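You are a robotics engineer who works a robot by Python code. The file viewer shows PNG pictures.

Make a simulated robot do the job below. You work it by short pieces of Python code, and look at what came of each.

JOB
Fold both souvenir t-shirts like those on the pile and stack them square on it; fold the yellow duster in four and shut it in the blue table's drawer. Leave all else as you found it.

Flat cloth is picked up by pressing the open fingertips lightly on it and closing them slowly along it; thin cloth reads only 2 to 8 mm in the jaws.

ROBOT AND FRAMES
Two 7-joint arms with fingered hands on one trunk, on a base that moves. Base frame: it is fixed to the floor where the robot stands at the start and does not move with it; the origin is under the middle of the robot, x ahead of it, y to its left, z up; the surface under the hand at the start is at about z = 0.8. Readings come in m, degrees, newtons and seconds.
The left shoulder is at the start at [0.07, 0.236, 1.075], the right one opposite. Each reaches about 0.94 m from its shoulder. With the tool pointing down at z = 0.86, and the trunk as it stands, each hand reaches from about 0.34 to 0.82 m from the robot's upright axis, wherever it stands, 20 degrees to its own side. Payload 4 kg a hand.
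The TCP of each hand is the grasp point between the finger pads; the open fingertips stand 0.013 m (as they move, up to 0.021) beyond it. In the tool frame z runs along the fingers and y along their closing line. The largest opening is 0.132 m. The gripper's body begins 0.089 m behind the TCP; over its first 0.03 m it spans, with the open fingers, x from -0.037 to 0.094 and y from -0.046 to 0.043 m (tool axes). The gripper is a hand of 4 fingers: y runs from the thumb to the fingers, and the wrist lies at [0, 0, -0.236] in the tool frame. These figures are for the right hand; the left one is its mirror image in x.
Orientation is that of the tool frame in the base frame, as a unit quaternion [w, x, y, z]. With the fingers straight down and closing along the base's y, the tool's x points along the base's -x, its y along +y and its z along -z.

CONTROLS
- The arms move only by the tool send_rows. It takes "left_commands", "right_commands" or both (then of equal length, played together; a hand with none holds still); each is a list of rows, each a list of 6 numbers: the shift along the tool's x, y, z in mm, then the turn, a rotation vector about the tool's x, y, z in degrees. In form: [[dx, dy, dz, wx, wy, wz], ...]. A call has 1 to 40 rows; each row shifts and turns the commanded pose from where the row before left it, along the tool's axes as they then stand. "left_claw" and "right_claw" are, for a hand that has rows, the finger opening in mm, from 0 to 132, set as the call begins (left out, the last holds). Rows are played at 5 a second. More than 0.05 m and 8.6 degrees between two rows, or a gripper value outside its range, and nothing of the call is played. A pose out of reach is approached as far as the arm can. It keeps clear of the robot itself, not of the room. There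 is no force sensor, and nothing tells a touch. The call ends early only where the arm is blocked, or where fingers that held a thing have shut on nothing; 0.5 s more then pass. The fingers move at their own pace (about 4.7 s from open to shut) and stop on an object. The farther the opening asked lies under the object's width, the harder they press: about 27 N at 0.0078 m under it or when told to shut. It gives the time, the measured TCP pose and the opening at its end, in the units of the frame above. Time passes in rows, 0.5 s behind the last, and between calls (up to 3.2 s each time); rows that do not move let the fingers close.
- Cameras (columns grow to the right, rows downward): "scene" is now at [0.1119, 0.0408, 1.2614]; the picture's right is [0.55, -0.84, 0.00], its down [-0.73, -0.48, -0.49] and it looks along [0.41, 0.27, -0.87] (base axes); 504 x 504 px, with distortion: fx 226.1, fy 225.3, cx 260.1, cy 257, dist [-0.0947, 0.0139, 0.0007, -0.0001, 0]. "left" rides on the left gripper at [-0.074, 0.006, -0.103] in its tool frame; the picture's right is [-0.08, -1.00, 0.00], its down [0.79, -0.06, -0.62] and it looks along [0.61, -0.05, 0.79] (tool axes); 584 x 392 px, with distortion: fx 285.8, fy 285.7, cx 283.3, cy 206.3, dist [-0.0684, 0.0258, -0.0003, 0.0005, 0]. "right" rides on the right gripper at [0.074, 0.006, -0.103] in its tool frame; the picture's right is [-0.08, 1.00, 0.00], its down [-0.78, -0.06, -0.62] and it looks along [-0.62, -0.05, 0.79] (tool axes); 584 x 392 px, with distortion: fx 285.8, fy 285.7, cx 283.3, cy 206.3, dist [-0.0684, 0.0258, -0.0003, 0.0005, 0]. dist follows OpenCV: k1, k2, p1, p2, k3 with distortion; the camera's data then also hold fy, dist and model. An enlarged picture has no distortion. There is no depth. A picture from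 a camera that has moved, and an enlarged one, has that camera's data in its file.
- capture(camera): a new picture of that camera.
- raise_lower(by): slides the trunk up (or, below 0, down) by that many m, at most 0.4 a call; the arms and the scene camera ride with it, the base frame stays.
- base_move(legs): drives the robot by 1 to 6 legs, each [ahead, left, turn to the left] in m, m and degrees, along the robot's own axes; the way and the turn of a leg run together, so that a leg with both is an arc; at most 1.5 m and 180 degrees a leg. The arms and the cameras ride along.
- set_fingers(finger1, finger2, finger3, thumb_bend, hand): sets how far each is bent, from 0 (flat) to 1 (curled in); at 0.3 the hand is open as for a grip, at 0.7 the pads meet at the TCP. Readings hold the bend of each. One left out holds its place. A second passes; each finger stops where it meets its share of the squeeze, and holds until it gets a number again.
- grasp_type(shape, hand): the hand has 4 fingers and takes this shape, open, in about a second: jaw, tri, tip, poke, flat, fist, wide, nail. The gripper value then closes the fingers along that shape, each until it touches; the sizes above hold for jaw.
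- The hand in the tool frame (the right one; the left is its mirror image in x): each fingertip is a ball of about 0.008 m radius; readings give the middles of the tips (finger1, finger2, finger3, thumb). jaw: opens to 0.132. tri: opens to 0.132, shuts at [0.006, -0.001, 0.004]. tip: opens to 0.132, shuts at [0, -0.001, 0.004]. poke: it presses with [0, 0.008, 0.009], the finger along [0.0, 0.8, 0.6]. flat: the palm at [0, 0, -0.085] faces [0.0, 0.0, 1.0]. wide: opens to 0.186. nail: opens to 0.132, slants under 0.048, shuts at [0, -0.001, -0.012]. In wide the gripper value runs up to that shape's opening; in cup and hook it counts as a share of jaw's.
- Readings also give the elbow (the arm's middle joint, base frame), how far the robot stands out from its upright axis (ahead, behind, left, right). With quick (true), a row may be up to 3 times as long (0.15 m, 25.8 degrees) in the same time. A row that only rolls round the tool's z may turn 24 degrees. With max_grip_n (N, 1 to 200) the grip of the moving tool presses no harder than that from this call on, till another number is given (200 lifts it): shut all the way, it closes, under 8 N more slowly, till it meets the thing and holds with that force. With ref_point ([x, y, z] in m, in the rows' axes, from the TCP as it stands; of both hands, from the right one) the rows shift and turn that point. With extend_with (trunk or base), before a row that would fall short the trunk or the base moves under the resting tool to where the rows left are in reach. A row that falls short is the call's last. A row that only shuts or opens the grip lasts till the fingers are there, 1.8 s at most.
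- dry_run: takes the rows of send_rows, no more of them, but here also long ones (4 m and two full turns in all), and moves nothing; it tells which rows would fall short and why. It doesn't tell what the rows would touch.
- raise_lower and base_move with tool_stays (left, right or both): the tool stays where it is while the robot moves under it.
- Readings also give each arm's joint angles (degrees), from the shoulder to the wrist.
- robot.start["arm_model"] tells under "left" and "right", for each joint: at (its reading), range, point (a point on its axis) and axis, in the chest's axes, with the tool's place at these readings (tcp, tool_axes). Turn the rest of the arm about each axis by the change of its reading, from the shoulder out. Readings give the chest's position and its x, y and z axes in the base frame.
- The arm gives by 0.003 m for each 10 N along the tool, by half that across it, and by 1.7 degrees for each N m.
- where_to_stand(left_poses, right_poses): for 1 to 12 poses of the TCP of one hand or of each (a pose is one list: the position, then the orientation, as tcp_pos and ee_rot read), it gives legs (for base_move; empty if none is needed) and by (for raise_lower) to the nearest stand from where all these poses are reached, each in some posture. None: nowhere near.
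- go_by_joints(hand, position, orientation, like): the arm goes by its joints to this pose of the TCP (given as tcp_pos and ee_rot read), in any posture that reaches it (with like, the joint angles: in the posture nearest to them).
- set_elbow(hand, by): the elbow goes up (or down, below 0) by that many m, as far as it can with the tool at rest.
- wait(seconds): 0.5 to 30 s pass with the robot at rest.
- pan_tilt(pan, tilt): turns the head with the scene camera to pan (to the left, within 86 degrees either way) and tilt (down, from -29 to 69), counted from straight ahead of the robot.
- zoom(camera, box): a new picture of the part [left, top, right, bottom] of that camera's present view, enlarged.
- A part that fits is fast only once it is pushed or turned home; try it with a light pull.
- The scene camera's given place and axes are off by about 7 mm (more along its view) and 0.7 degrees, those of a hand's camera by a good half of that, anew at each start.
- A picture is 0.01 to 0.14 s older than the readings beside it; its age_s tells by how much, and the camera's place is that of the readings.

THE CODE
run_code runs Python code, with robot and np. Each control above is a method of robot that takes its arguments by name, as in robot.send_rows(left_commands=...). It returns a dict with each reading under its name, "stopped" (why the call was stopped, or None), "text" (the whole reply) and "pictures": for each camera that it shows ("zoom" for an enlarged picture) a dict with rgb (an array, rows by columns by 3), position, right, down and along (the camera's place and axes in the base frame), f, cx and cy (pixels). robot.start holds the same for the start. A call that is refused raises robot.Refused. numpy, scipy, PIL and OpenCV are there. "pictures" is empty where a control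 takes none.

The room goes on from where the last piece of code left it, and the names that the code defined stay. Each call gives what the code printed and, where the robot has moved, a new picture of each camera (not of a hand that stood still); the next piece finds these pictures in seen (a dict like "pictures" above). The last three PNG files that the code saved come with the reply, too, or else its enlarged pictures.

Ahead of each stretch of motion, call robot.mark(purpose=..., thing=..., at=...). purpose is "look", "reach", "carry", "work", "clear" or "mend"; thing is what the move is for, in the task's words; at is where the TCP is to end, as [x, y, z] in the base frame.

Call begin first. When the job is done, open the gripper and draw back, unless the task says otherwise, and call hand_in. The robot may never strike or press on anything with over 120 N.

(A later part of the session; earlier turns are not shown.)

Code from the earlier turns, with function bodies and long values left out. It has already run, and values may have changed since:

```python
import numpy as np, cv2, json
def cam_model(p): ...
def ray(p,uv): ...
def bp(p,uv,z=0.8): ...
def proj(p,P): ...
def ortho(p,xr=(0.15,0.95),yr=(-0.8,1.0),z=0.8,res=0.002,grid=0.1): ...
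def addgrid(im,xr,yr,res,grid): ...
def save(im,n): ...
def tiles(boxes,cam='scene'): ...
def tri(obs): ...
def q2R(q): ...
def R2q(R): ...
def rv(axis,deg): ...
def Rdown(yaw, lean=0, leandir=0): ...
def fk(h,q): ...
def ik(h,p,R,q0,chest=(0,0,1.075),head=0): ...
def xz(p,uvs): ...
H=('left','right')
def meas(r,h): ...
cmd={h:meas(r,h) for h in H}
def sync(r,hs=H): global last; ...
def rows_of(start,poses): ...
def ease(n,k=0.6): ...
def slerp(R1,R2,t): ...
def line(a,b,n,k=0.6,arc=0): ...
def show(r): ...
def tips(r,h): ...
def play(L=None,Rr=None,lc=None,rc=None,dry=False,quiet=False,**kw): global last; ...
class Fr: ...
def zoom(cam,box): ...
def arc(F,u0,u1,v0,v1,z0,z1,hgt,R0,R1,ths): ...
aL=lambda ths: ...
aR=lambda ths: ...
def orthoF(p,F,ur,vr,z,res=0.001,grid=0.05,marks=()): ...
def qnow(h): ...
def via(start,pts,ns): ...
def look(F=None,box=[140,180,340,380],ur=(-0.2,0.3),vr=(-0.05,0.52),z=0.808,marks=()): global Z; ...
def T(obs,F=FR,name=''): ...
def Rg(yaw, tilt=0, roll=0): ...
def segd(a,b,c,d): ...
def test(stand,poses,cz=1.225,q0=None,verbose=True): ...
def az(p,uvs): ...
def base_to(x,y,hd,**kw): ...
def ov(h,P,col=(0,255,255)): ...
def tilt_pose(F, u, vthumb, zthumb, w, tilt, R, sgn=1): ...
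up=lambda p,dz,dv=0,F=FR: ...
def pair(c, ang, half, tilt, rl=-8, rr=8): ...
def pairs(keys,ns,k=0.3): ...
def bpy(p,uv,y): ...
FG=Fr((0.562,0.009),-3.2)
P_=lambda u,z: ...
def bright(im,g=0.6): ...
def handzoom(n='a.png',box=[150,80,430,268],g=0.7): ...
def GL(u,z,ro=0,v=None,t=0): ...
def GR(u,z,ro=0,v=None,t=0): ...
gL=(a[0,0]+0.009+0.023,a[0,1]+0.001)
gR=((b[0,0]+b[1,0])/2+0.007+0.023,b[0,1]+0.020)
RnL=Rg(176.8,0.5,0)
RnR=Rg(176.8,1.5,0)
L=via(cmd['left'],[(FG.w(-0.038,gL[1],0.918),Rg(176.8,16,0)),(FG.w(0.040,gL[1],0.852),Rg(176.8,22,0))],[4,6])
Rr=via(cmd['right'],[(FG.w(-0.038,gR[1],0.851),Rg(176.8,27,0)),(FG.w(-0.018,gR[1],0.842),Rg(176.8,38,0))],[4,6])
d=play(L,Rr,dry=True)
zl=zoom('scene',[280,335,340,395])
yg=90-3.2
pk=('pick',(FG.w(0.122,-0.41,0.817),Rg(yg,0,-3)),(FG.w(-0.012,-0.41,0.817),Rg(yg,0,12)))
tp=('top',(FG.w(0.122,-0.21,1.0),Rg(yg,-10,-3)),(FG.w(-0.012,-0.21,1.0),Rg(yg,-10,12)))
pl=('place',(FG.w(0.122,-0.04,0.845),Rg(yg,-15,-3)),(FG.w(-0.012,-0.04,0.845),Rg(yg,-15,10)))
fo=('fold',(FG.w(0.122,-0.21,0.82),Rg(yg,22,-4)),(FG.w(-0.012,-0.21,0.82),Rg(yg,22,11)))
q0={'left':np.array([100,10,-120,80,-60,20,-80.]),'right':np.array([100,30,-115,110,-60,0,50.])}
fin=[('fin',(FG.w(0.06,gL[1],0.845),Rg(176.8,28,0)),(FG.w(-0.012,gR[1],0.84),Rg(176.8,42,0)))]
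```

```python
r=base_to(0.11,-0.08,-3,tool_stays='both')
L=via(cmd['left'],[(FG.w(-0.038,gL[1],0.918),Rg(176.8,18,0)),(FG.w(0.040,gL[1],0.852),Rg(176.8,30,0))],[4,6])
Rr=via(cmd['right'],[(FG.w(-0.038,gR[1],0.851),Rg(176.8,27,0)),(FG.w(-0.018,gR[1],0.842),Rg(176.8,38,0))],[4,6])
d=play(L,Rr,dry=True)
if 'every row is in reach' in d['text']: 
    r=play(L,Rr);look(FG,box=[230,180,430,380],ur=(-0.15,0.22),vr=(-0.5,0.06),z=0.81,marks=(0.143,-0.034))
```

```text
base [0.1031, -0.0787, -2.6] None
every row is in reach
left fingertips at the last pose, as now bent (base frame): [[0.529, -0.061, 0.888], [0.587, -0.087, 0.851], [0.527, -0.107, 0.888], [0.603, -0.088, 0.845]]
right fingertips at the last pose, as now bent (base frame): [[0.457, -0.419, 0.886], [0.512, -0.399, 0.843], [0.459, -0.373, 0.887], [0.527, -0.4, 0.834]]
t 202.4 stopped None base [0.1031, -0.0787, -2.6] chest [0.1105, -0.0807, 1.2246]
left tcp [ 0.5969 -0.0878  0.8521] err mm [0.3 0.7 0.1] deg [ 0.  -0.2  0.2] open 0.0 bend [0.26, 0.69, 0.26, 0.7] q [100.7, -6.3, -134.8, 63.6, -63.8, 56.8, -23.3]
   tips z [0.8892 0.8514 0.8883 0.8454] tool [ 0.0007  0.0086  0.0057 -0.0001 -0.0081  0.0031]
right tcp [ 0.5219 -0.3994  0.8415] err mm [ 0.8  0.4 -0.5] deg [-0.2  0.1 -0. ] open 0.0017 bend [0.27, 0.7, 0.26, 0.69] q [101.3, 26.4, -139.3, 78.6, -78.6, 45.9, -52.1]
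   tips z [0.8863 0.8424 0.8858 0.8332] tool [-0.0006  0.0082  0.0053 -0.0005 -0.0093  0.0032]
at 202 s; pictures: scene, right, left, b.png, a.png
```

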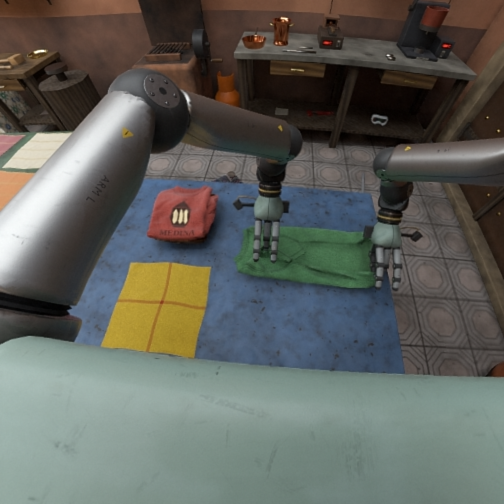

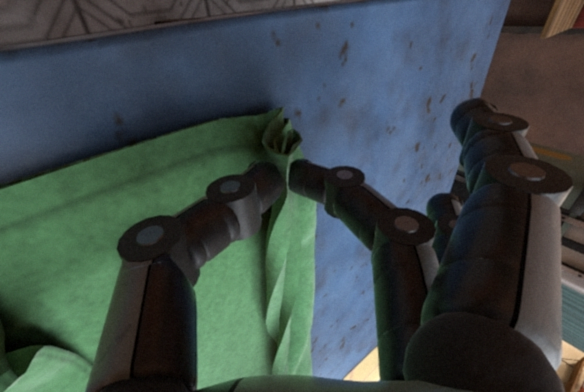

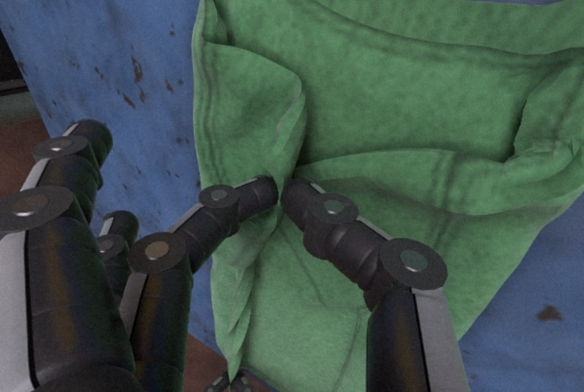

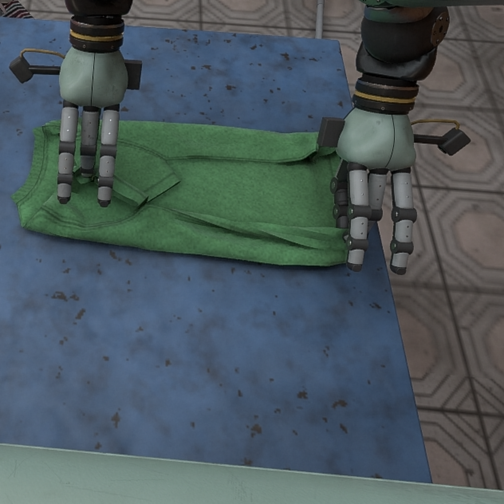

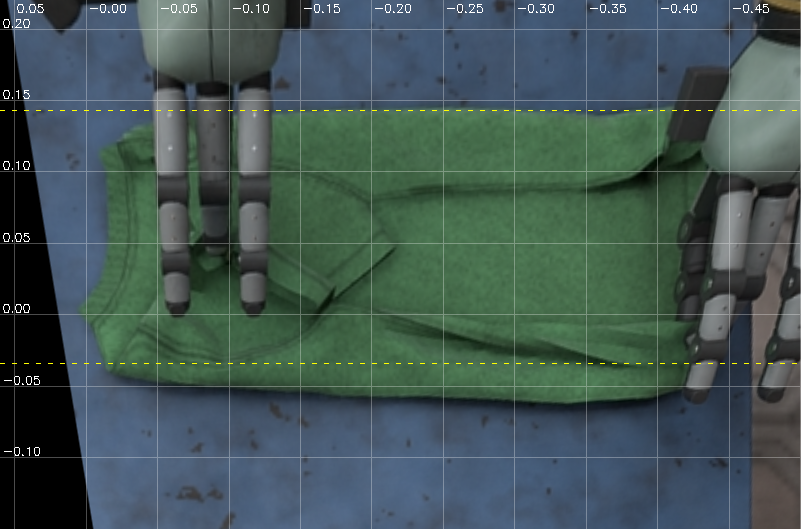

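```python
print(FG.uv(bp(seen['right'],[(280,108),(300,140),(316,215),(313,290),(311,370)],0.811)))
print(FG.uv(bp(seen['left'],[(200,0),(192,60),(196,130),(210,300),(583,215),(520,270)],0.811)))
L=line(cmd['left'],(FG.w(0.080,gL[1],0.844),Rg(176.8,28,0)),5)
Rr=line(cmd['right'],(FG.w(0.012,gR[1],0.838),Rg(176.8,36,0)),5)
d=play(L,Rr,dry=True)
if 'every row is in reach' in d['text']: 
    r=play(L,Rr);look(FG,box=[230,180,430,380],ur=(-0.15,0.22),vr=(-0.5,0.06),z=0.81,marks=(0.143,-0.034))
```

```text
[[-0.0419 -0.4365]
 [-0.0539 -0.4147]
 [-0.0656 -0.3523]
 [-0.0612 -0.2665]
 [-0.0552 -0.1013]]
[[-0.0389 -0.0271]
 [-0.0485 -0.0574]
 [-0.0511 -0.102 ]
 [-0.0601 -0.3093]
 [ 0.1523 -0.0792]
 [ 0.1491 -0.1149]]
every row is in reach
left fingertips at the last pose, as now bent (base frame): [[0.568, -0.063, 0.878], [0.626, -0.089, 0.843], [0.565, -0.109, 0.878], [0.643, -0.09, 0.838]]
right fingertips at the last pose, as now bent (base frame): [[0.486, -0.42, 0.88], [0.542, -0.4, 0.839], [0.487, -0.374, 0.881], [0.557, -0.401, 0.831]]
t 204.0 stopped None base [0.1031, -0.0787, -2.6] chest [0.1108, -0.0808, 1.2246]
left tcp [ 0.6371 -0.0903  0.8438] err mm [ 0.6  0.4 -0.2] deg [-0.1  0.2  0.1] open 0.0 bend [0.26, 0.69, 0.26, 0.7] q [98.4, -12.4, -144.0, 51.1, -61.0, 64.9, -27.2]
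   tips z [0.8788 0.8428 0.878  0.8372] tool [ 0.0007  0.0086  0.0057 -0.0001 -0.0081  0.0031]
right tcp [ 0.5516 -0.4014  0.8377] err mm [ 0.5  0.  -0.3] deg [-0.2  0.1 -0.1] open 0.0017 bend [0.27, 0.7, 0.26, 0.69] q [100.2, 22.9, -140.8, 71.6, -78.5, 48.0, -55.4]
   tips z [0.8803 0.8382 0.8797 0.8296] tool [-0.0006  0.0082  0.0053 -0.0005 -0.0093  0.0032]
at 204 s; pictures: scene, right, left, b.png, a.png
```

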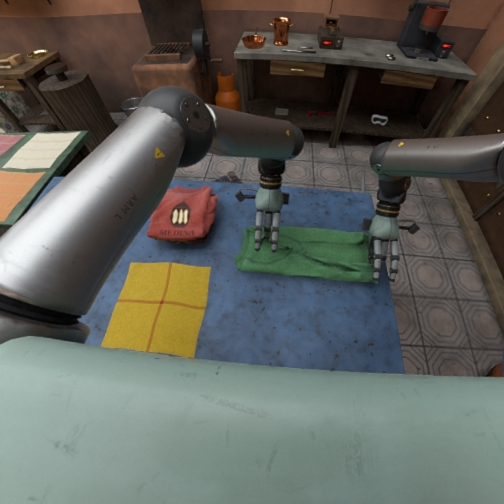

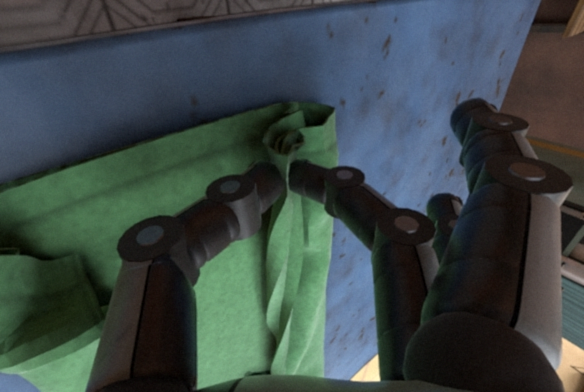

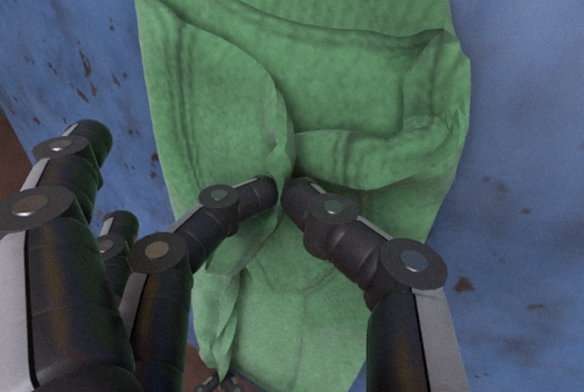

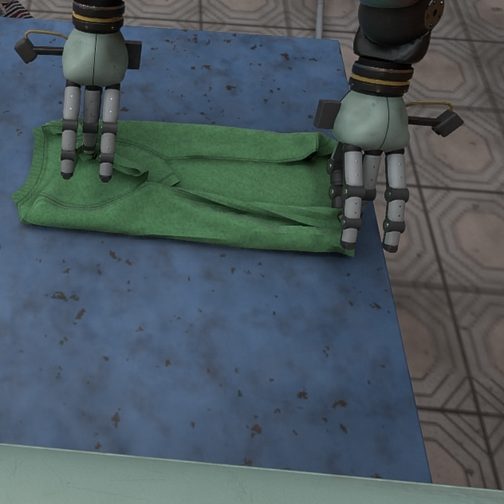

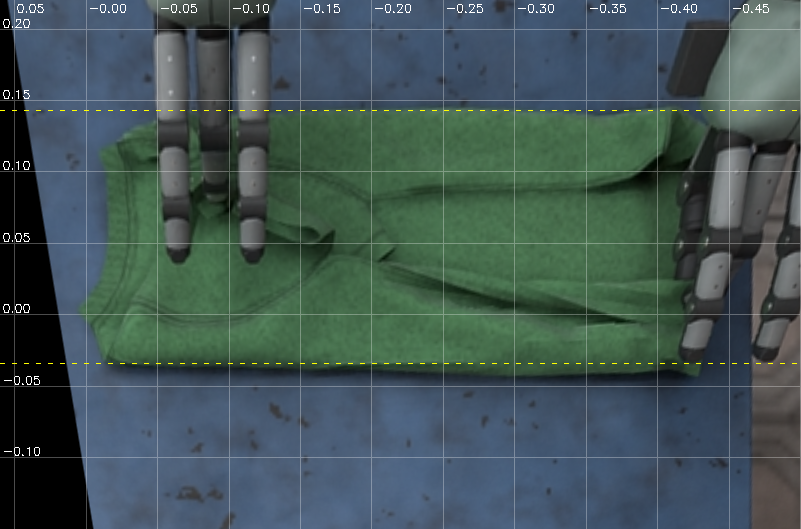

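```python
r=play(line(cmd['left'],(FG.w(0.083,gL[1],0.840),Rg(176.8,27,0)),2),line(cmd['right'],(FG.w(0.022,gR[1],0.836),Rg(176.8,35,0)),2),quiet=True)
robot.mark(purpose='clear',thing='let go of the near side of the green t-shirt',at=list(FG.w(0.04,-0.41,0.89)))
L=via(cmd['left'],[(FG.w(0.108,gL[1],0.838),Rg(176.8,14,0)),(FG.w(0.112,-0.12,0.895),Rg(165,3,0))],[6,4])
Rr=via(cmd['right'],[(FG.w(0.048,gR[1],0.835),Rg(176.8,20,0)),(FG.w(0.035,-0.405,0.895),Rg(165,3,0))],[6,4])
d=play(L,Rr,dry=True)
if 'every row is in reach' in d['text']: 
    r=play(L,Rr,34,34);look(FG,box=[225,180,425,380],ur=(-0.15,0.22),vr=(-0.5,0.06),z=0.81,marks=(0.143,-0.034))
```

```text
every row is in reach
left fingertips at the last pose, as now bent (base frame): [[0.598, -0.074, 0.896], [0.659, -0.114, 0.889], [0.586, -0.118, 0.896], [0.675, -0.118, 0.891]]
right fingertips at the last pose, as now bent (base frame): [[0.494, -0.399, 0.895], [0.567, -0.395, 0.891], [0.505, -0.354, 0.895], [0.583, -0.399, 0.892]]
t 207.7 stopped None base [0.1031, -0.0787, -2.6] chest [0.1092, -0.0812, 1.2238]
left tcp [ 0.667  -0.1167  0.8949] err mm [-0.1  0.4 -0.1] deg [-0.1 -0.   0. ] open 0.0353 bend [0.0, 0.6, 0.04, 0.59] q [108.9, -1.1, -125.1, 77.0, -60.1, 28.7, -23.0]
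   tips z [0.9122 0.892  0.909  0.8907] tool [-0.0004  0.0247  0.0042  0.0003 -0.0268  0.0028]
right tcp [ 0.5745 -0.3973  0.8956] err mm [0.2 0.  0.6] deg [-0.  -0.1  0. ] open 0.0361 bend [0.02, 0.6, 0.0, 0.59] q [114.6, 48.8, -126.8, 109.7, -69.0, 11.6, -20.6]
   tips z [0.9125 0.8918 0.9131 0.8914] tool [ 0.0001  0.0244  0.005   0.0002 -0.0273  0.0028]
at 208 s; pictures: scene, right, left, b.png, a.png
```

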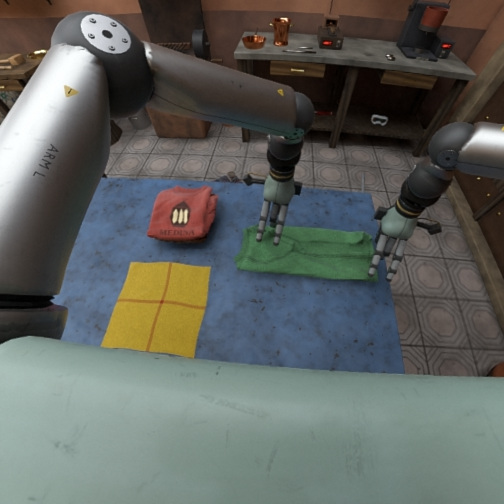

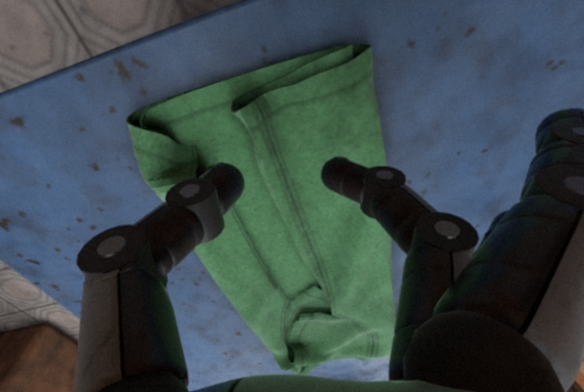

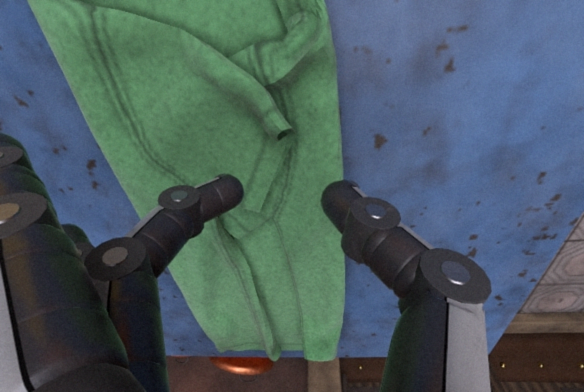

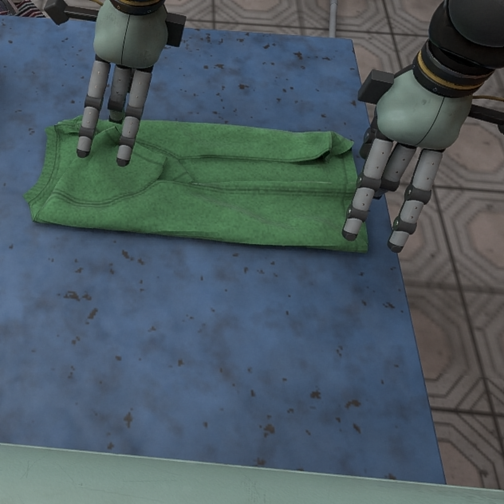

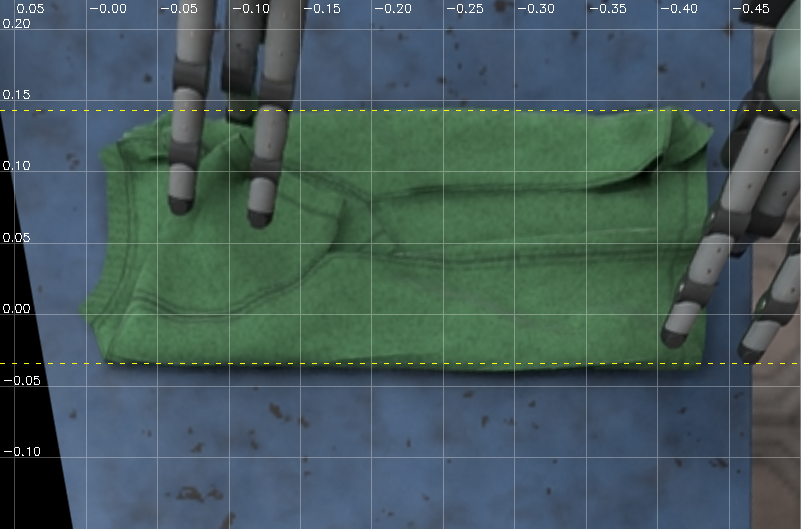

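```python
robot.mark(purpose='reach',thing='the hem corners of the green t-shirt',at=list(FG.w(0.12,-0.40,0.817)))
r=base_to(0.12,-0.06,-32)
RLp=Rg(yg,1,-3);RRp=Rg(yg,1,12)
L=line(cmd['left'],(FG.w(0.118,-0.402,0.858),RLp),12,k=0.4);Rr=line(cmd['right'],(FG.w(-0.014,-0.400,0.858),RRp),12,k=0.4)
d=play(L,Rr,dry=True)
if 'every row is in reach' in d['text']: 
    r=play(L,Rr,36,36)
```

```text
base [0.1215, -0.0625, -32.5] None
every row is in reach
left fingertips at the last pose, as now bent (base frame): [[0.687, -0.298, 0.871], [0.659, -0.374, 0.854], [0.64, -0.299, 0.871], [0.656, -0.426, 0.855]]
right fingertips at the last pose, as now bent (base frame): [[0.507, -0.286, 0.867], [0.528, -0.365, 0.854], [0.551, -0.288, 0.876], [0.525, -0.417, 0.855]]
t 212.6 stopped None base [0.1216, -0.0624, -32.4] chest [0.126, -0.0655, 1.2238]
left tcp [ 0.6577 -0.3996  0.859 ] err mm [ 0.3 -0.6  1. ] deg [ 0.1 -0.2  0.1] open 0.0367 bend [0.0, 0.59, 0.04, 0.59] q [99.7, -7.4, -129.4, 52.1, -62.5, 34.4, -86.6]
   tips z [0.8718 0.8547 0.8709 0.8554] tool [ 0.0003  0.0258  0.0048  0.0001 -0.0279  0.0031]
right tcp [ 0.5254 -0.3894  0.8587] err mm [-0.3  0.2  0.7] deg [-0.1 -0.  -0.2] open 0.037 bend [0.02, 0.59, 0.0, 0.59] q [99.2, 24.3, -112.3, 108.0, -61.9, -6.9, 53.1]
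   tips z [0.8674 0.8538 0.877  0.8555] tool [ 0.0007  0.0253  0.0053  0.0002 -0.0273  0.0028]
at 213 s; pictures: scene, right, left
```

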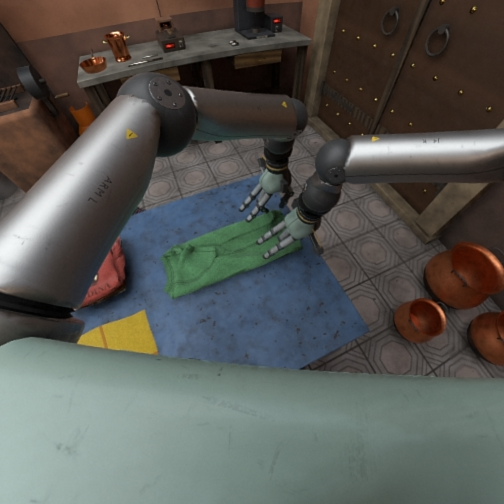

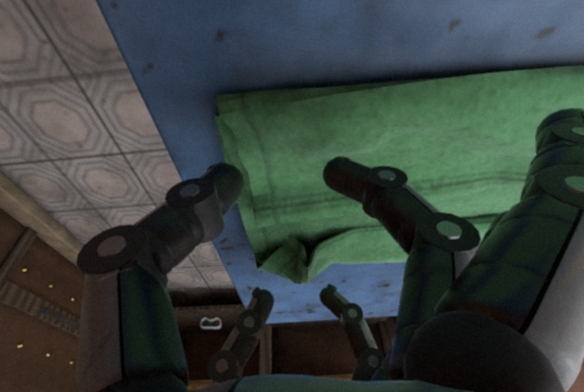

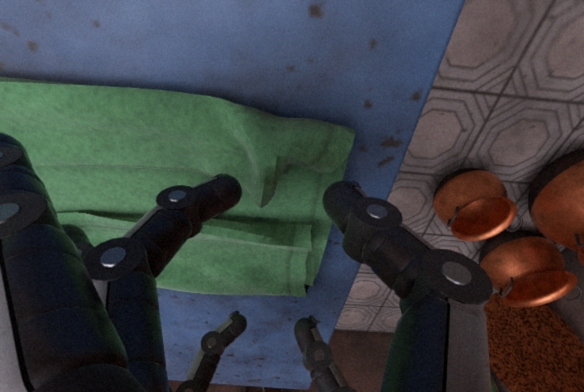

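```python
save(bright(np.hstack([orthoF(seen[h],FG,(-0.07,0.18),(-0.50,-0.30),0.807,0.0004,0.02) for h in H]),0.75),'a.png')
print(FG.uv(bp(seen['left'],[(355,130),(345,170),(310,290),(215,97)],0.806)));print(FG.uv(bp(seen['right'],[(216,95),(220,135),(257,265),(360,86)],0.806)))
```

```text
[[ 0.1279 -0.4405]
 [ 0.1005 -0.4408]
 [-0.0352 -0.4379]
 [ 0.1399 -0.3616]]
[[-0.0361 -0.4321]
 [-0.0113 -0.4361]
 [ 0.1453 -0.4381]
 [-0.0338 -0.3577]]
at 213 s; pictures: a.png
```

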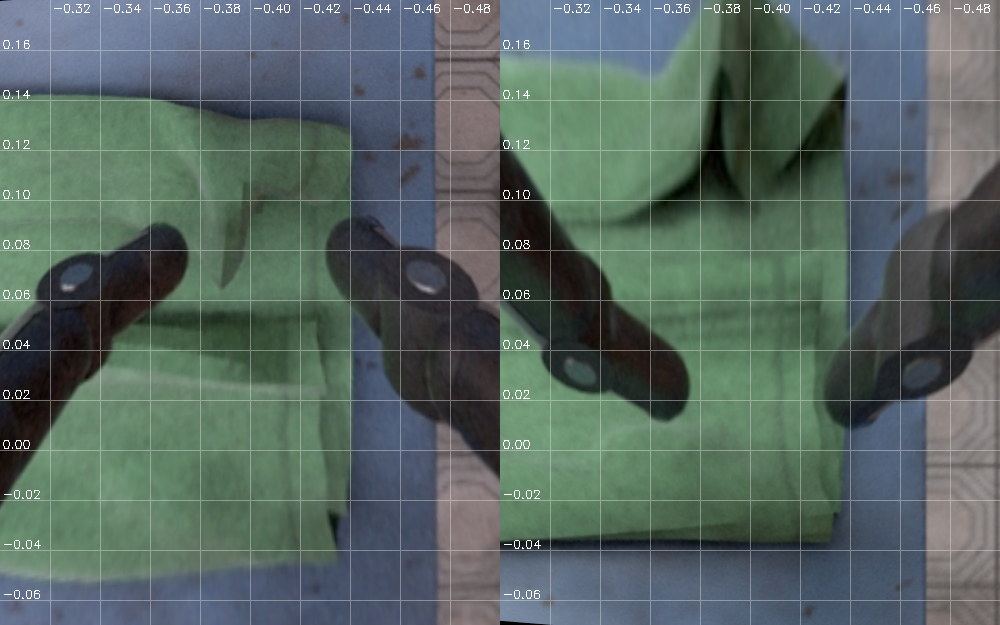

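```python
gL=(0.117,-0.404);gR=(-0.022,-0.395)
RLp=Rg(yg,1,-3);RRp=Rg(yg,1.5,12)
r=play(line(cmd['left'],(FG.w(*gL,0.8148),RLp),5,k=0.9),line(cmd['right'],(FG.w(*gR,0.8165),RRp),5,k=0.9))
handzoom()
```

```text
t 214.0 stopped None base [0.1216, -0.0624, -32.4] chest [0.125, -0.0644, 1.2248]
left tcp [ 0.6567 -0.4007  0.8178] err mm [0.4 0.2 3. ] deg [-0.1 -0.3  0.2] open 0.0375 bend [0.0, 0.59, 0.04, 0.59] q [93.2, -8.9, -128.4, 45.8, -63.2, 31.0, -90.1]
   tips z [0.8304 0.8135 0.8295 0.8142] tool [ 0.0003  0.0258  0.0048  0.0001 -0.0279  0.0031]
right tcp [ 0.5189 -0.384   0.8204] err mm [0.9 0.2 3.9] deg [-0.3 -0.3 -0.3] open 0.0358 bend [0.02, 0.6, 0.0, 0.59] q [94.7, 24.0, -114.3, 107.0, -58.7, -11.5, 51.5]
   tips z [0.8294 0.8159 0.8393 0.8171] tool [ 0.0004  0.0242  0.005   0.0002 -0.0273  0.0028]
at 214 s; pictures: scene, right, left, a.png
```

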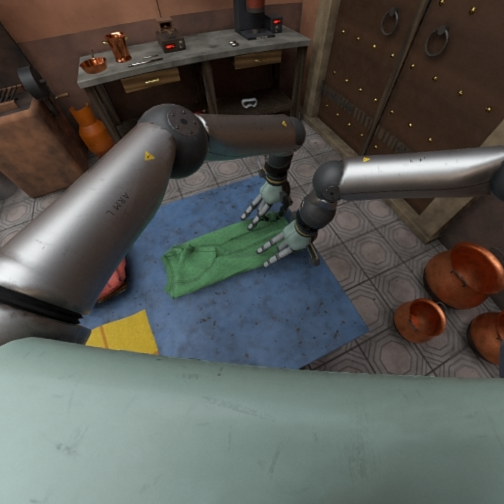

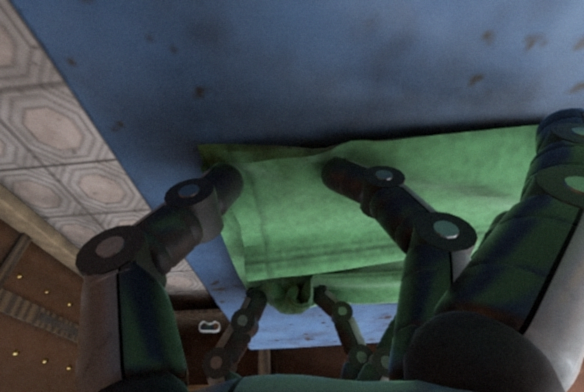

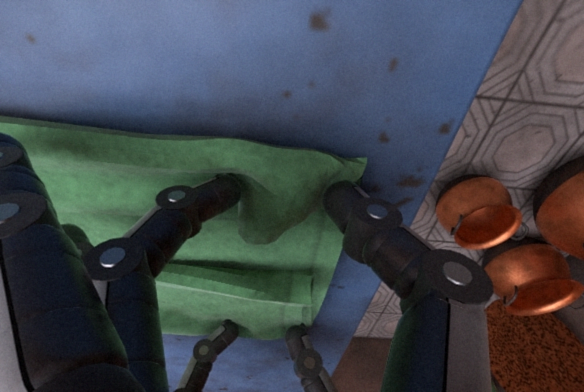

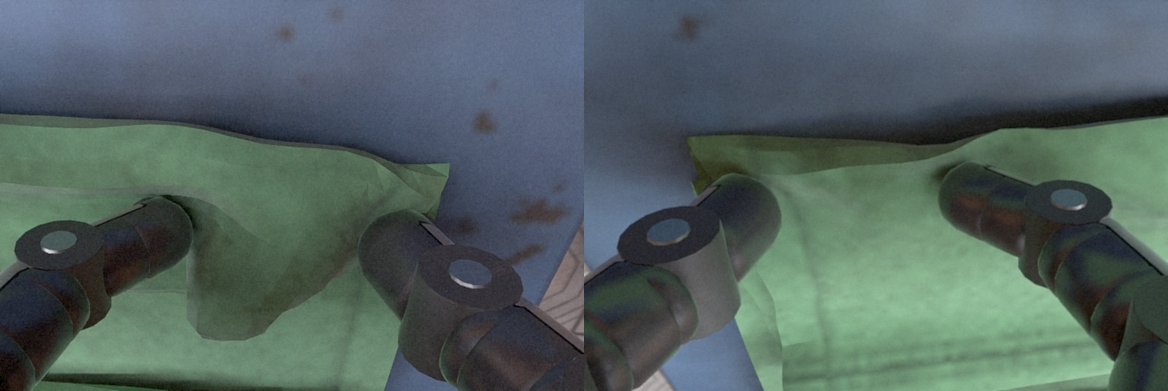

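```python
robot.mark(purpose='work',thing='fold the hem of the green t-shirt up to the collar',at=list(FG.w(0.12,-0.05,0.845)))
L=[(FG.w(gL[0],gL[1]+0.015*min(1,i/7),0.8150),RLp) for i in range(1,10)]
Rr=[(FG.w(gR[0],gR[1]+0.015*min(1,i/7),0.8170),RRp) for i in range(1,10)]
L+=via(L[-1],[(FG.w(gL[0],-0.383,0.825),RLp),(FG.w(gL[0]+0.002,-0.328,0.880),Rg(yg,-3,-3))],[1,4])
Rr+=via(Rr[-1],[(FG.w(gR[0],-0.374,0.827),RRp),(FG.w(gR[0],-0.319,0.881),Rg(yg,-3,12))],[1,4])
r=play(L,Rr,0,0)
handzoom()
```

```text
t 218.0 stopped None base [0.1216, -0.0624, -32.4] chest [0.1269, -0.0646, 1.2229]
left tcp [ 0.6627 -0.3254  0.8804] err mm [ 0.2 -0.3  0.4] deg [ 0.3 -0.1  0.3] open 0.0039 bend [0.19, 0.7, 0.26, 0.67] q [103.2, 13.0, -118.7, 78.0, -64.1, 20.2, -84.1]
   tips z [0.8755 0.8749 0.8743 0.8774] tool [-0.0002  0.0072  0.0052 -0.0007 -0.0125  0.0036]
right tcp [ 0.5233 -0.3083  0.8809] err mm [ 1.1 -0.  -0.1] deg [-0.   0.2 -0. ] open 0.0006 bend [0.26, 0.72, 0.27, 0.66] q [101.0, 11.6, -108.3, 110.8, -69.8, -7.9, 68.6]
   tips z [0.8682 0.8753 0.8776 0.8788] tool [ 0.0003  0.0034  0.0055  0.0005 -0.0153  0.0029]
at 218 s; pictures: scene, right, left, a.png
```

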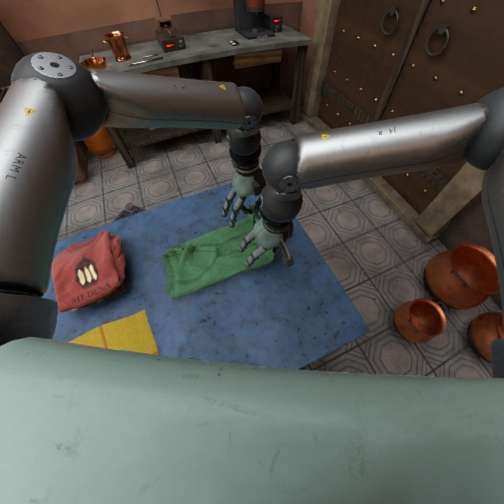

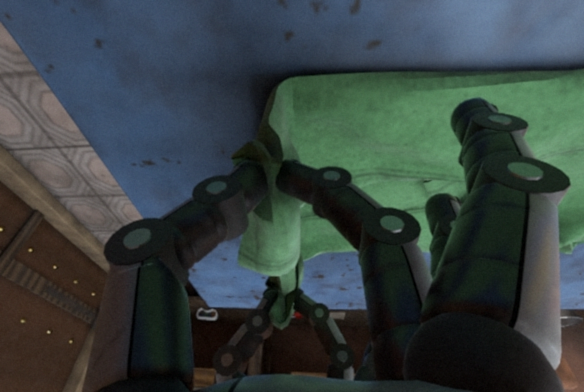

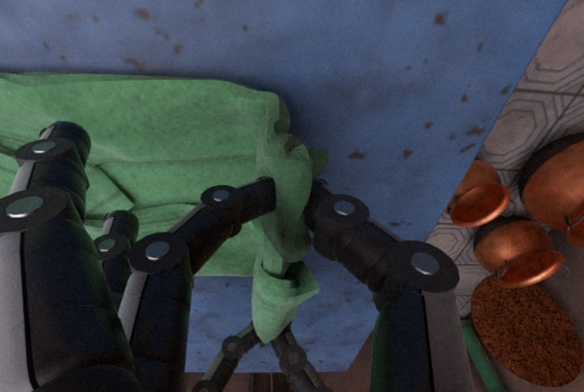

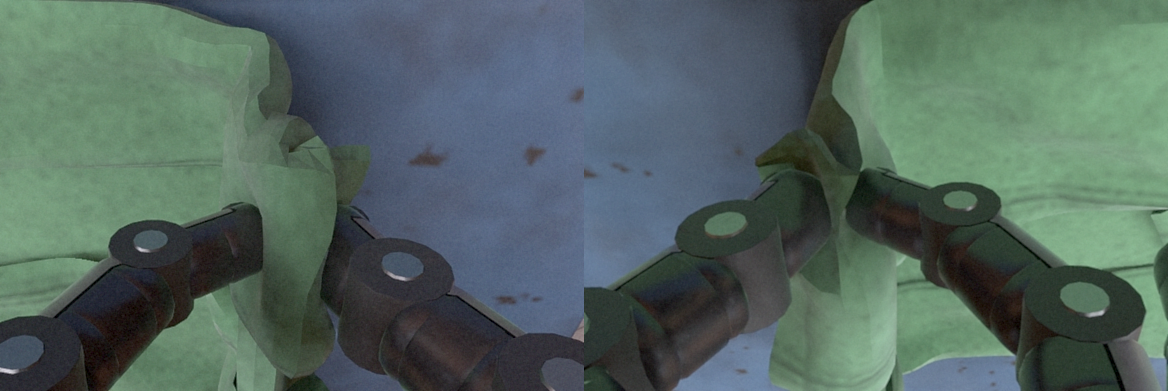

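```python
uL,uR=0.123,-0.021
L=line(cmd['left'],(FG.w(uL,-0.212,0.975),Rg(yg,-10,-3)),8);Rr=line(cmd['right'],(FG.w(uR,-0.205,0.974),Rg(yg,-10,12)),8)
r=play(L,Rr,quiet=True)
r=base_to(0.13,-0.05,-4,tool_stays='both')
L=line(cmd['left'],(FG.w(uL,-0.088,0.862),Rg(yg,-18,-3)),9,arc=0.004);Rr=line(cmd['right'],(FG.w(uR,-0.081,0.862),Rg(yg,-18,10)),9,arc=0.004)
d=play(L,Rr,dry=True)
if 'every row is in reach' in d['text']: 
    r=play(L,Rr);look(FG,box=[220,200,390,370],ur=(-0.1,0.2),vr=(-0.32,0.06),z=0.812)
```

```text
base [0.1322, -0.0488, -3.7] None
every row is in reach
left fingertips at the last pose, as now bent (base frame): [[0.707, -0.015, 0.832], [0.68, -0.081, 0.854], [0.661, -0.012, 0.835], [0.679, -0.1, 0.862]]
right fingertips at the last pose, as now bent (base frame): [[0.519, 0.001, 0.83], [0.538, -0.07, 0.856], [0.564, 0.0, 0.838], [0.536, -0.087, 0.864]]
t 228.6 stopped None base [0.1322, -0.049, -3.7] chest [0.1337, -0.0435, 1.2254]
left tcp [ 0.6807 -0.0861  0.8614] err mm [ 0.8 -0.4 -0.6] deg [ 0.1 -0.   0.1] open 0.0039 bend [0.26, 0.71, 0.26, 0.68] q [98.9, 16.9, -115.9, 87.4, -50.6, 17.5, -105.5]
   tips z [0.8316 0.8554 0.8351 0.861 ] tool [ 0.0004  0.0067  0.0042  0.     -0.0126  0.0045]
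right tcp [ 0.5365 -0.0712  0.8616] err mm [-0.  -0.5 -0.4] deg [ 0.  -0.2  0.1] open 0.0008 bend [0.27, 0.72, 0.27, 0.66] q [111.3, -13.5, -121.5, 107.4, -70.1, 8.0, 113.1]
   tips z [0.8299 0.8554 0.838  0.8635] tool [ 0.0003  0.0034  0.0055  0.0005 -0.0153  0.0029]
at 229 s; pictures: scene, right, left, b.png, a.png
```

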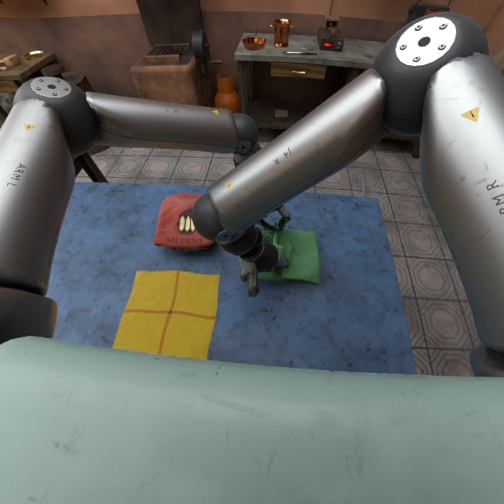

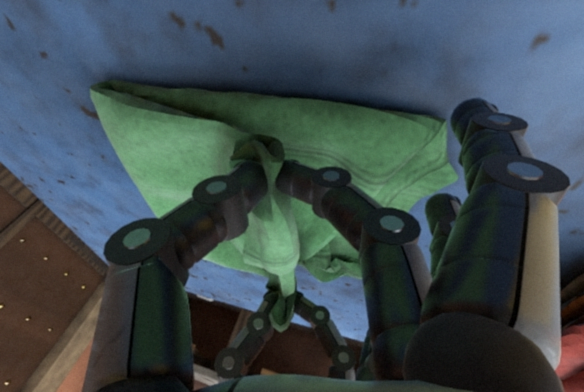

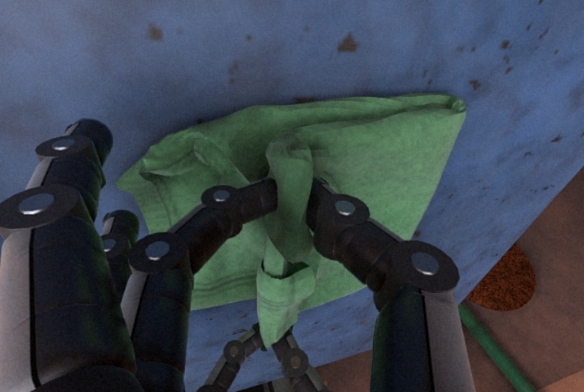

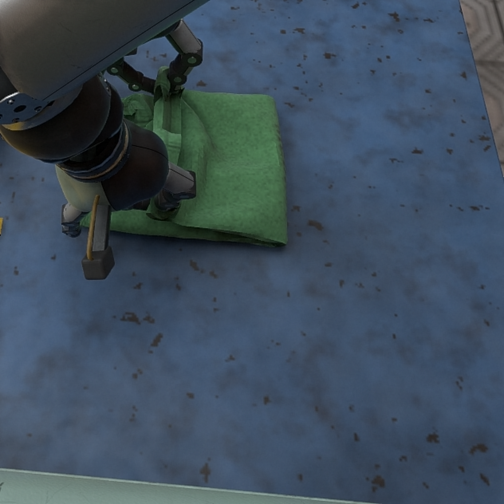

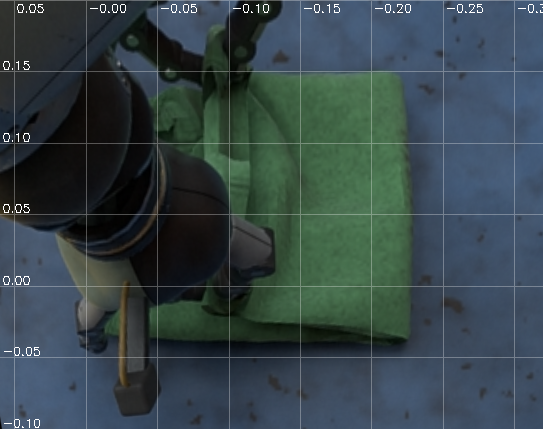

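```python
print(FG.uv(bp(seen['left'],[(116,183),(466,108)],0.808)),FG.uv(bp(seen['right'],[(457,180),(90,90)],0.808)))
RLp=Rg(yg,-15,-3);RRp=Rg(yg,-15,10)
r=play(line(cmd['left'],(FG.w(uL,-0.061,0.844),RLp),3),line(cmd['right'],(FG.w(uR,-0.053,0.845),RRp),3),quiet=True)
robot.mark(purpose='clear',thing='let go of the hem of the green t-shirt',at=list(FG.w(uL,-0.14,0.915)))
L=via(cmd['left'],[(FG.w(uL,-0.052,0.846),RLp),(FG.w(uL,-0.054,0.885),Rg(yg,-3,-3)),(FG.w(uL,-0.14,0.915),Rg(yg,5,-4))],[6,3,4])
Rr=via(cmd['right'],[(FG.w(uR,-0.044,0.847),RRp),(FG.w(uR,-0.046,0.885),Rg(yg,-3,10)),(FG.w(uR+0.003,-0.14,0.915),Rg(yg,5,11))],[6,3,4])
d=play(L,Rr,dry=True)
if 'every row is in reach' in d['text']: 
    r=play(L,Rr,40,40);look(FG,box=[210,200,380,370],ur=(-0.1,0.2),vr=(-0.32,0.06),z=0.815)
```

```text
[[ 0.104  -0.008 ]
 [ 0.1369 -0.2407]] [[ 0.0025  0.002 ]
 [-0.0338 -0.2375]]
every row is in reach
left fingertips at the last pose, as now bent (base frame): [[0.705, -0.062, 0.915], [0.678, -0.131, 0.911], [0.659, -0.06, 0.919], [0.677, -0.151, 0.909]]
right fingertips at the last pose, as now bent (base frame): [[0.519, -0.052, 0.913], [0.537, -0.128, 0.91], [0.564, -0.056, 0.922], [0.536, -0.146, 0.911]]
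t 233.6 stopped None base [0.1322, -0.049, -3.7] chest [0.1337, -0.0448, 1.2249]
left tcp [ 0.6767 -0.1397  0.9137] err mm [-0.3 -2.1 -1.3] deg [-0.1  0.2  0.2] open 0.0423 bend [0.0, 0.58, 0.02, 0.57] q [106.6, -12.4, -121.1, 63.7, -71.9, 32.3, -104.5]
   tips z [0.9322 0.9114 0.9352 0.9083] tool [-0.0006  0.0291  0.0048  0.0002 -0.0302  0.0028]
right tcp [ 0.5362 -0.1321  0.915 ] err mm [-0.  -2.3  0. ] deg [-0.1  0.1 -0. ] open 0.0412 bend [0.01, 0.58, 0.01, 0.58] q [117.1, 20.3, -119.6, 131.5, -57.3, -5.3, 106.4]
   tips z [0.9319 0.9129 0.9393 0.9097] tool [-0.0002  0.0284  0.0047 -0.0004 -0.029   0.003 ]
at 234 s; pictures: scene, right, left, b.png, a.png
```

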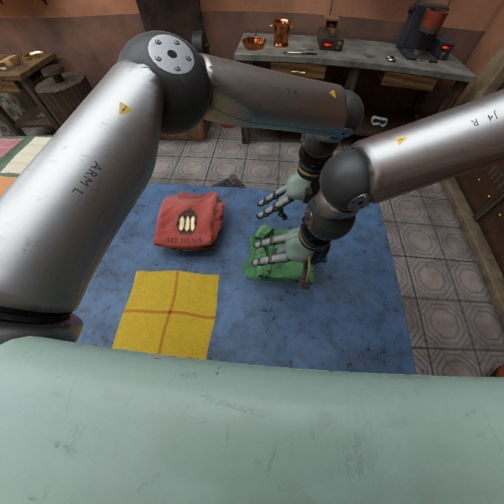

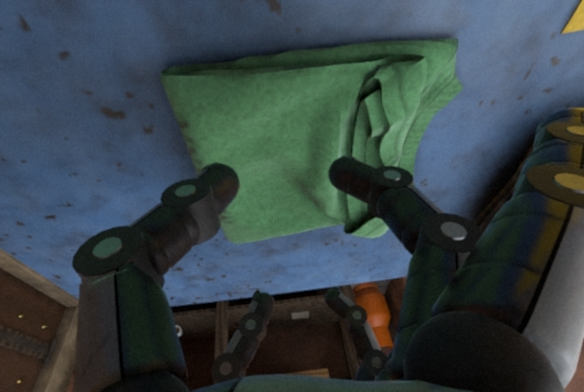

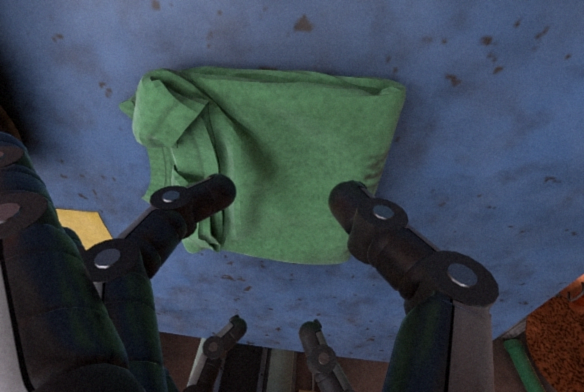

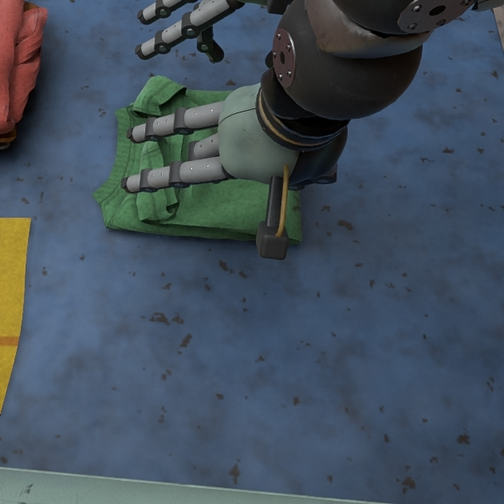

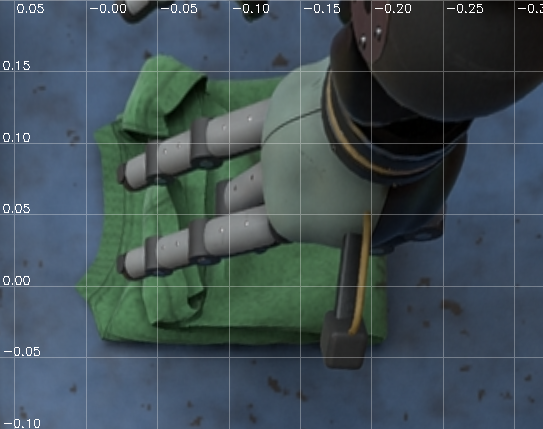

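```python
PM=dict(seen)
T([(PM['left'],(405,86)),(PM['right'],(232,241))],FG,'far fold corner');T([(PM['left'],(342,262)),(PM['right'],(162,75))],FG,'near fold corner')
save(bright(np.hstack([orthoF(PM[h],FG,(-0.08,0.18),(-0.27,0.04),0.811,0.0005,0.02) for h in H]),0.75),'a.png')
```

```text
far fold corner uv [ 0.1478 -0.206 ] z 0.8198 res [0.0028 0.0028]
near fold corner uv [-0.0382 -0.2084] z 0.8191 res [0. 0.]
at 234 s; pictures: a.png
```

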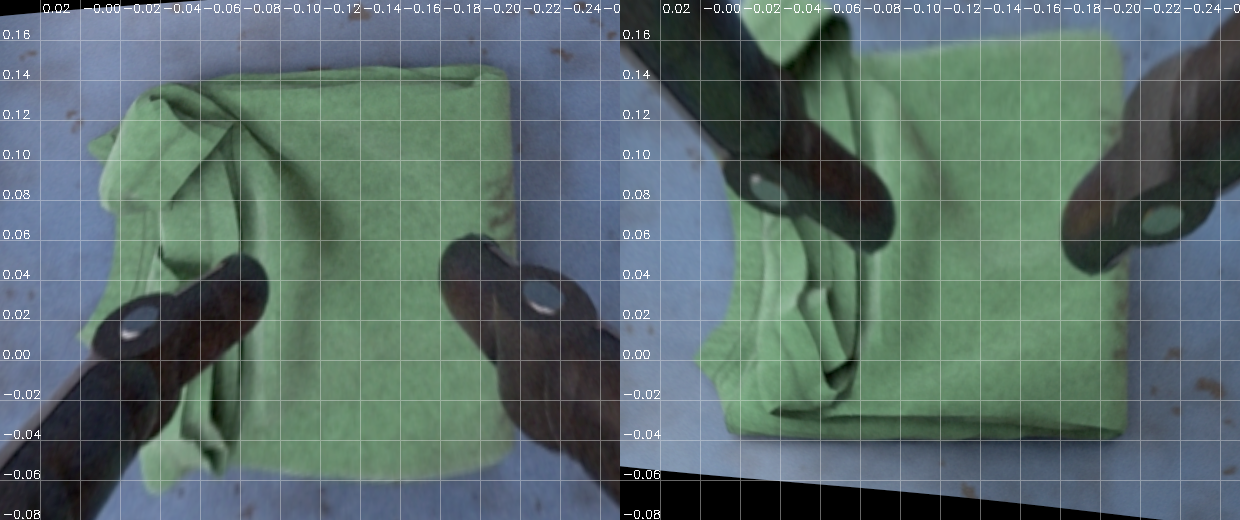

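```python
uL,uR=0.124,-0.016
robot.mark(purpose='reach',thing='the fold of the green t-shirt',at=list(FG.w(uL,-0.205,0.825)))
r=base_to(0.135,-0.06,-22,tool_stays='both')
RLp=Rg(yg,22,-4);RRp=Rg(yg,22,11)
pL=tilt_pose(FG,uL,-0.2295,0.8100,0.040,22,RLp);pR=tilt_pose(FG,uR,-0.2285,0.8120,0.040,22,RRp)
L=via(cmd['left'],[up(pL,0.03,-0.004,FG),pL],[6,4]);Rr=via(cmd['right'],[up(pR,0.03,-0.004,FG),pR],[6,4])
d=play(L,Rr,dry=True)
if 'every row is in reach' in d['text']:
    r=play(L,Rr);handzoom();print(FG.uv(tips(r,'left')[[1,3]]),FG.uv(tips(r,'right')[[1,3]]))
```

```text
base [0.1335, -0.0579, -22.1] None
every row is in reach
left fingertips at the last pose, as now bent (base frame): [[0.705, -0.11, 0.873], [0.677, -0.172, 0.831], [0.659, -0.11, 0.874], [0.674, -0.227, 0.811]]
right fingertips at the last pose, as now bent (base frame): [[0.515, -0.098, 0.872], [0.537, -0.164, 0.833], [0.56, -0.104, 0.88], [0.534, -0.217, 0.813]]
t 239.5 stopped None base [0.1335, -0.0579, -22.1] chest [0.136, -0.0626, 1.2251]
left tcp [ 0.6746 -0.2036  0.8254] err mm [-0.1 -2.5  1.1] deg [-0.3 -0.1  0.1] open 0.0417 bend [0.0, 0.58, 0.02, 0.57] q [96.6, -13.2, -136.3, 54.7, -77.1, 34.2, -98.2]
   tips z [0.8725 0.8317 0.8746 0.812 ] tool [-0.0006  0.0291  0.0048  0.     -0.0285  0.0031]
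right tcp [ 0.5334 -0.194   0.8287] err mm [-0.7 -1.8  2.5] deg [-0.  -0.1  0. ] open 0.0409 bend [0.01, 0.58, 0.01, 0.58] q [99.6, 22.3, -124.0, 117.9, -34.7, -9.5, 71.6]
   tips z [0.8743 0.8351 0.8813 0.8153] tool [-0.0002  0.0284  0.0047 -0.0003 -0.0281  0.0032]
[[ 0.1245 -0.1772]
 [ 0.1241 -0.2313]] [[-0.0162 -0.1762]
 [-0.0163 -0.2292]]
at 240 s; pictures: scene, right, left, a.png
```

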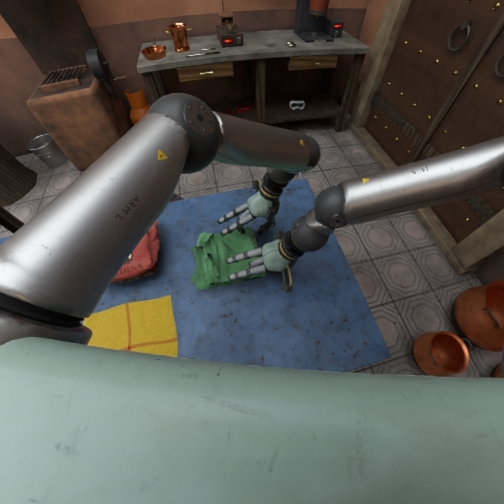

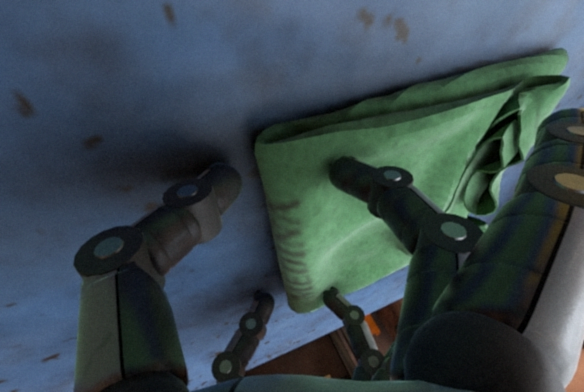

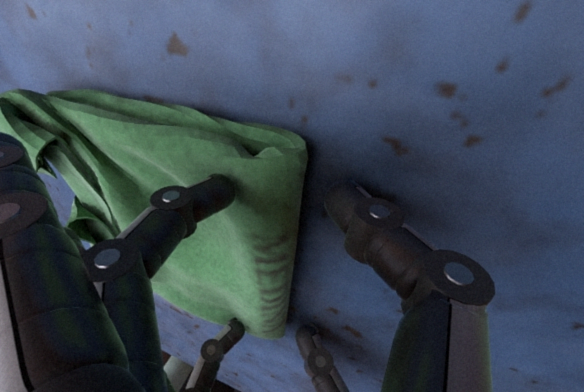

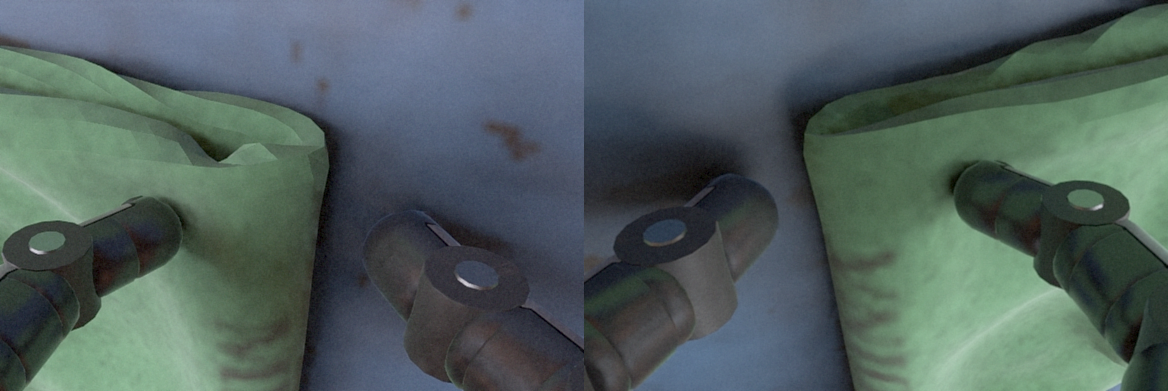

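```python
robot.mark(purpose='carry',thing='the folded green t-shirt to the pile',at=[0.62,0.12,0.90])
L=[];Rr=[]
for i in range(1,10):
    s=min(1,i/7);w=0.040-0.037*s
    L.append(tilt_pose(FG,uL,-0.2295+0.031*s,0.8103,w,22,RLp));Rr.append(tilt_pose(FG,uR,-0.2285+0.029*s,0.8132,w,22,RRp))
L+=via(L[-1],[(FG.w(uL,-0.186,0.828),RLp),(FG.w(uL,-0.138,0.885),Rg(yg,12,-4))],[1,5])
Rr+=via(Rr[-1],[(FG.w(uR,-0.187,0.830),RRp),(FG.w(uR,-0.139,0.887),Rg(yg,12,11))],[1,5])
r=play(L,Rr,0,0)
handzoom()
```

```text
t 244.2 stopped None base [0.1335, -0.0579, -22.1] chest [0.1378, -0.0611, 1.2221]
left tcp [ 0.6793 -0.134   0.885 ] err mm [1.2 1.7 0. ] deg [-0.  0.  0.] open 0.0028 bend [0.26, 0.68, 0.26, 0.7] q [108.2, 12.0, -125.1, 86.8, -72.5, 23.5, -91.1]
   tips z [0.8956 0.8825 0.8989 0.8808] tool [ 0.0006  0.0109  0.0049  0.0004 -0.0078  0.0027]
right tcp [ 0.5388 -0.1275  0.8874] err mm [0.5 1.4 0.4] deg [-0.1 -0.1 -0.1] open 0.0003 bend [0.27, 0.68, 0.27, 0.7] q [108.5, 5.1, -114.5, 116.9, -50.2, -4.9, 92.1]
   tips z [0.8952 0.8844 0.9032 0.8814] tool [-0.0001  0.0119  0.0057 -0.0001 -0.0101  0.0041]
at 244 s; pictures: scene, right, left, a.png
```

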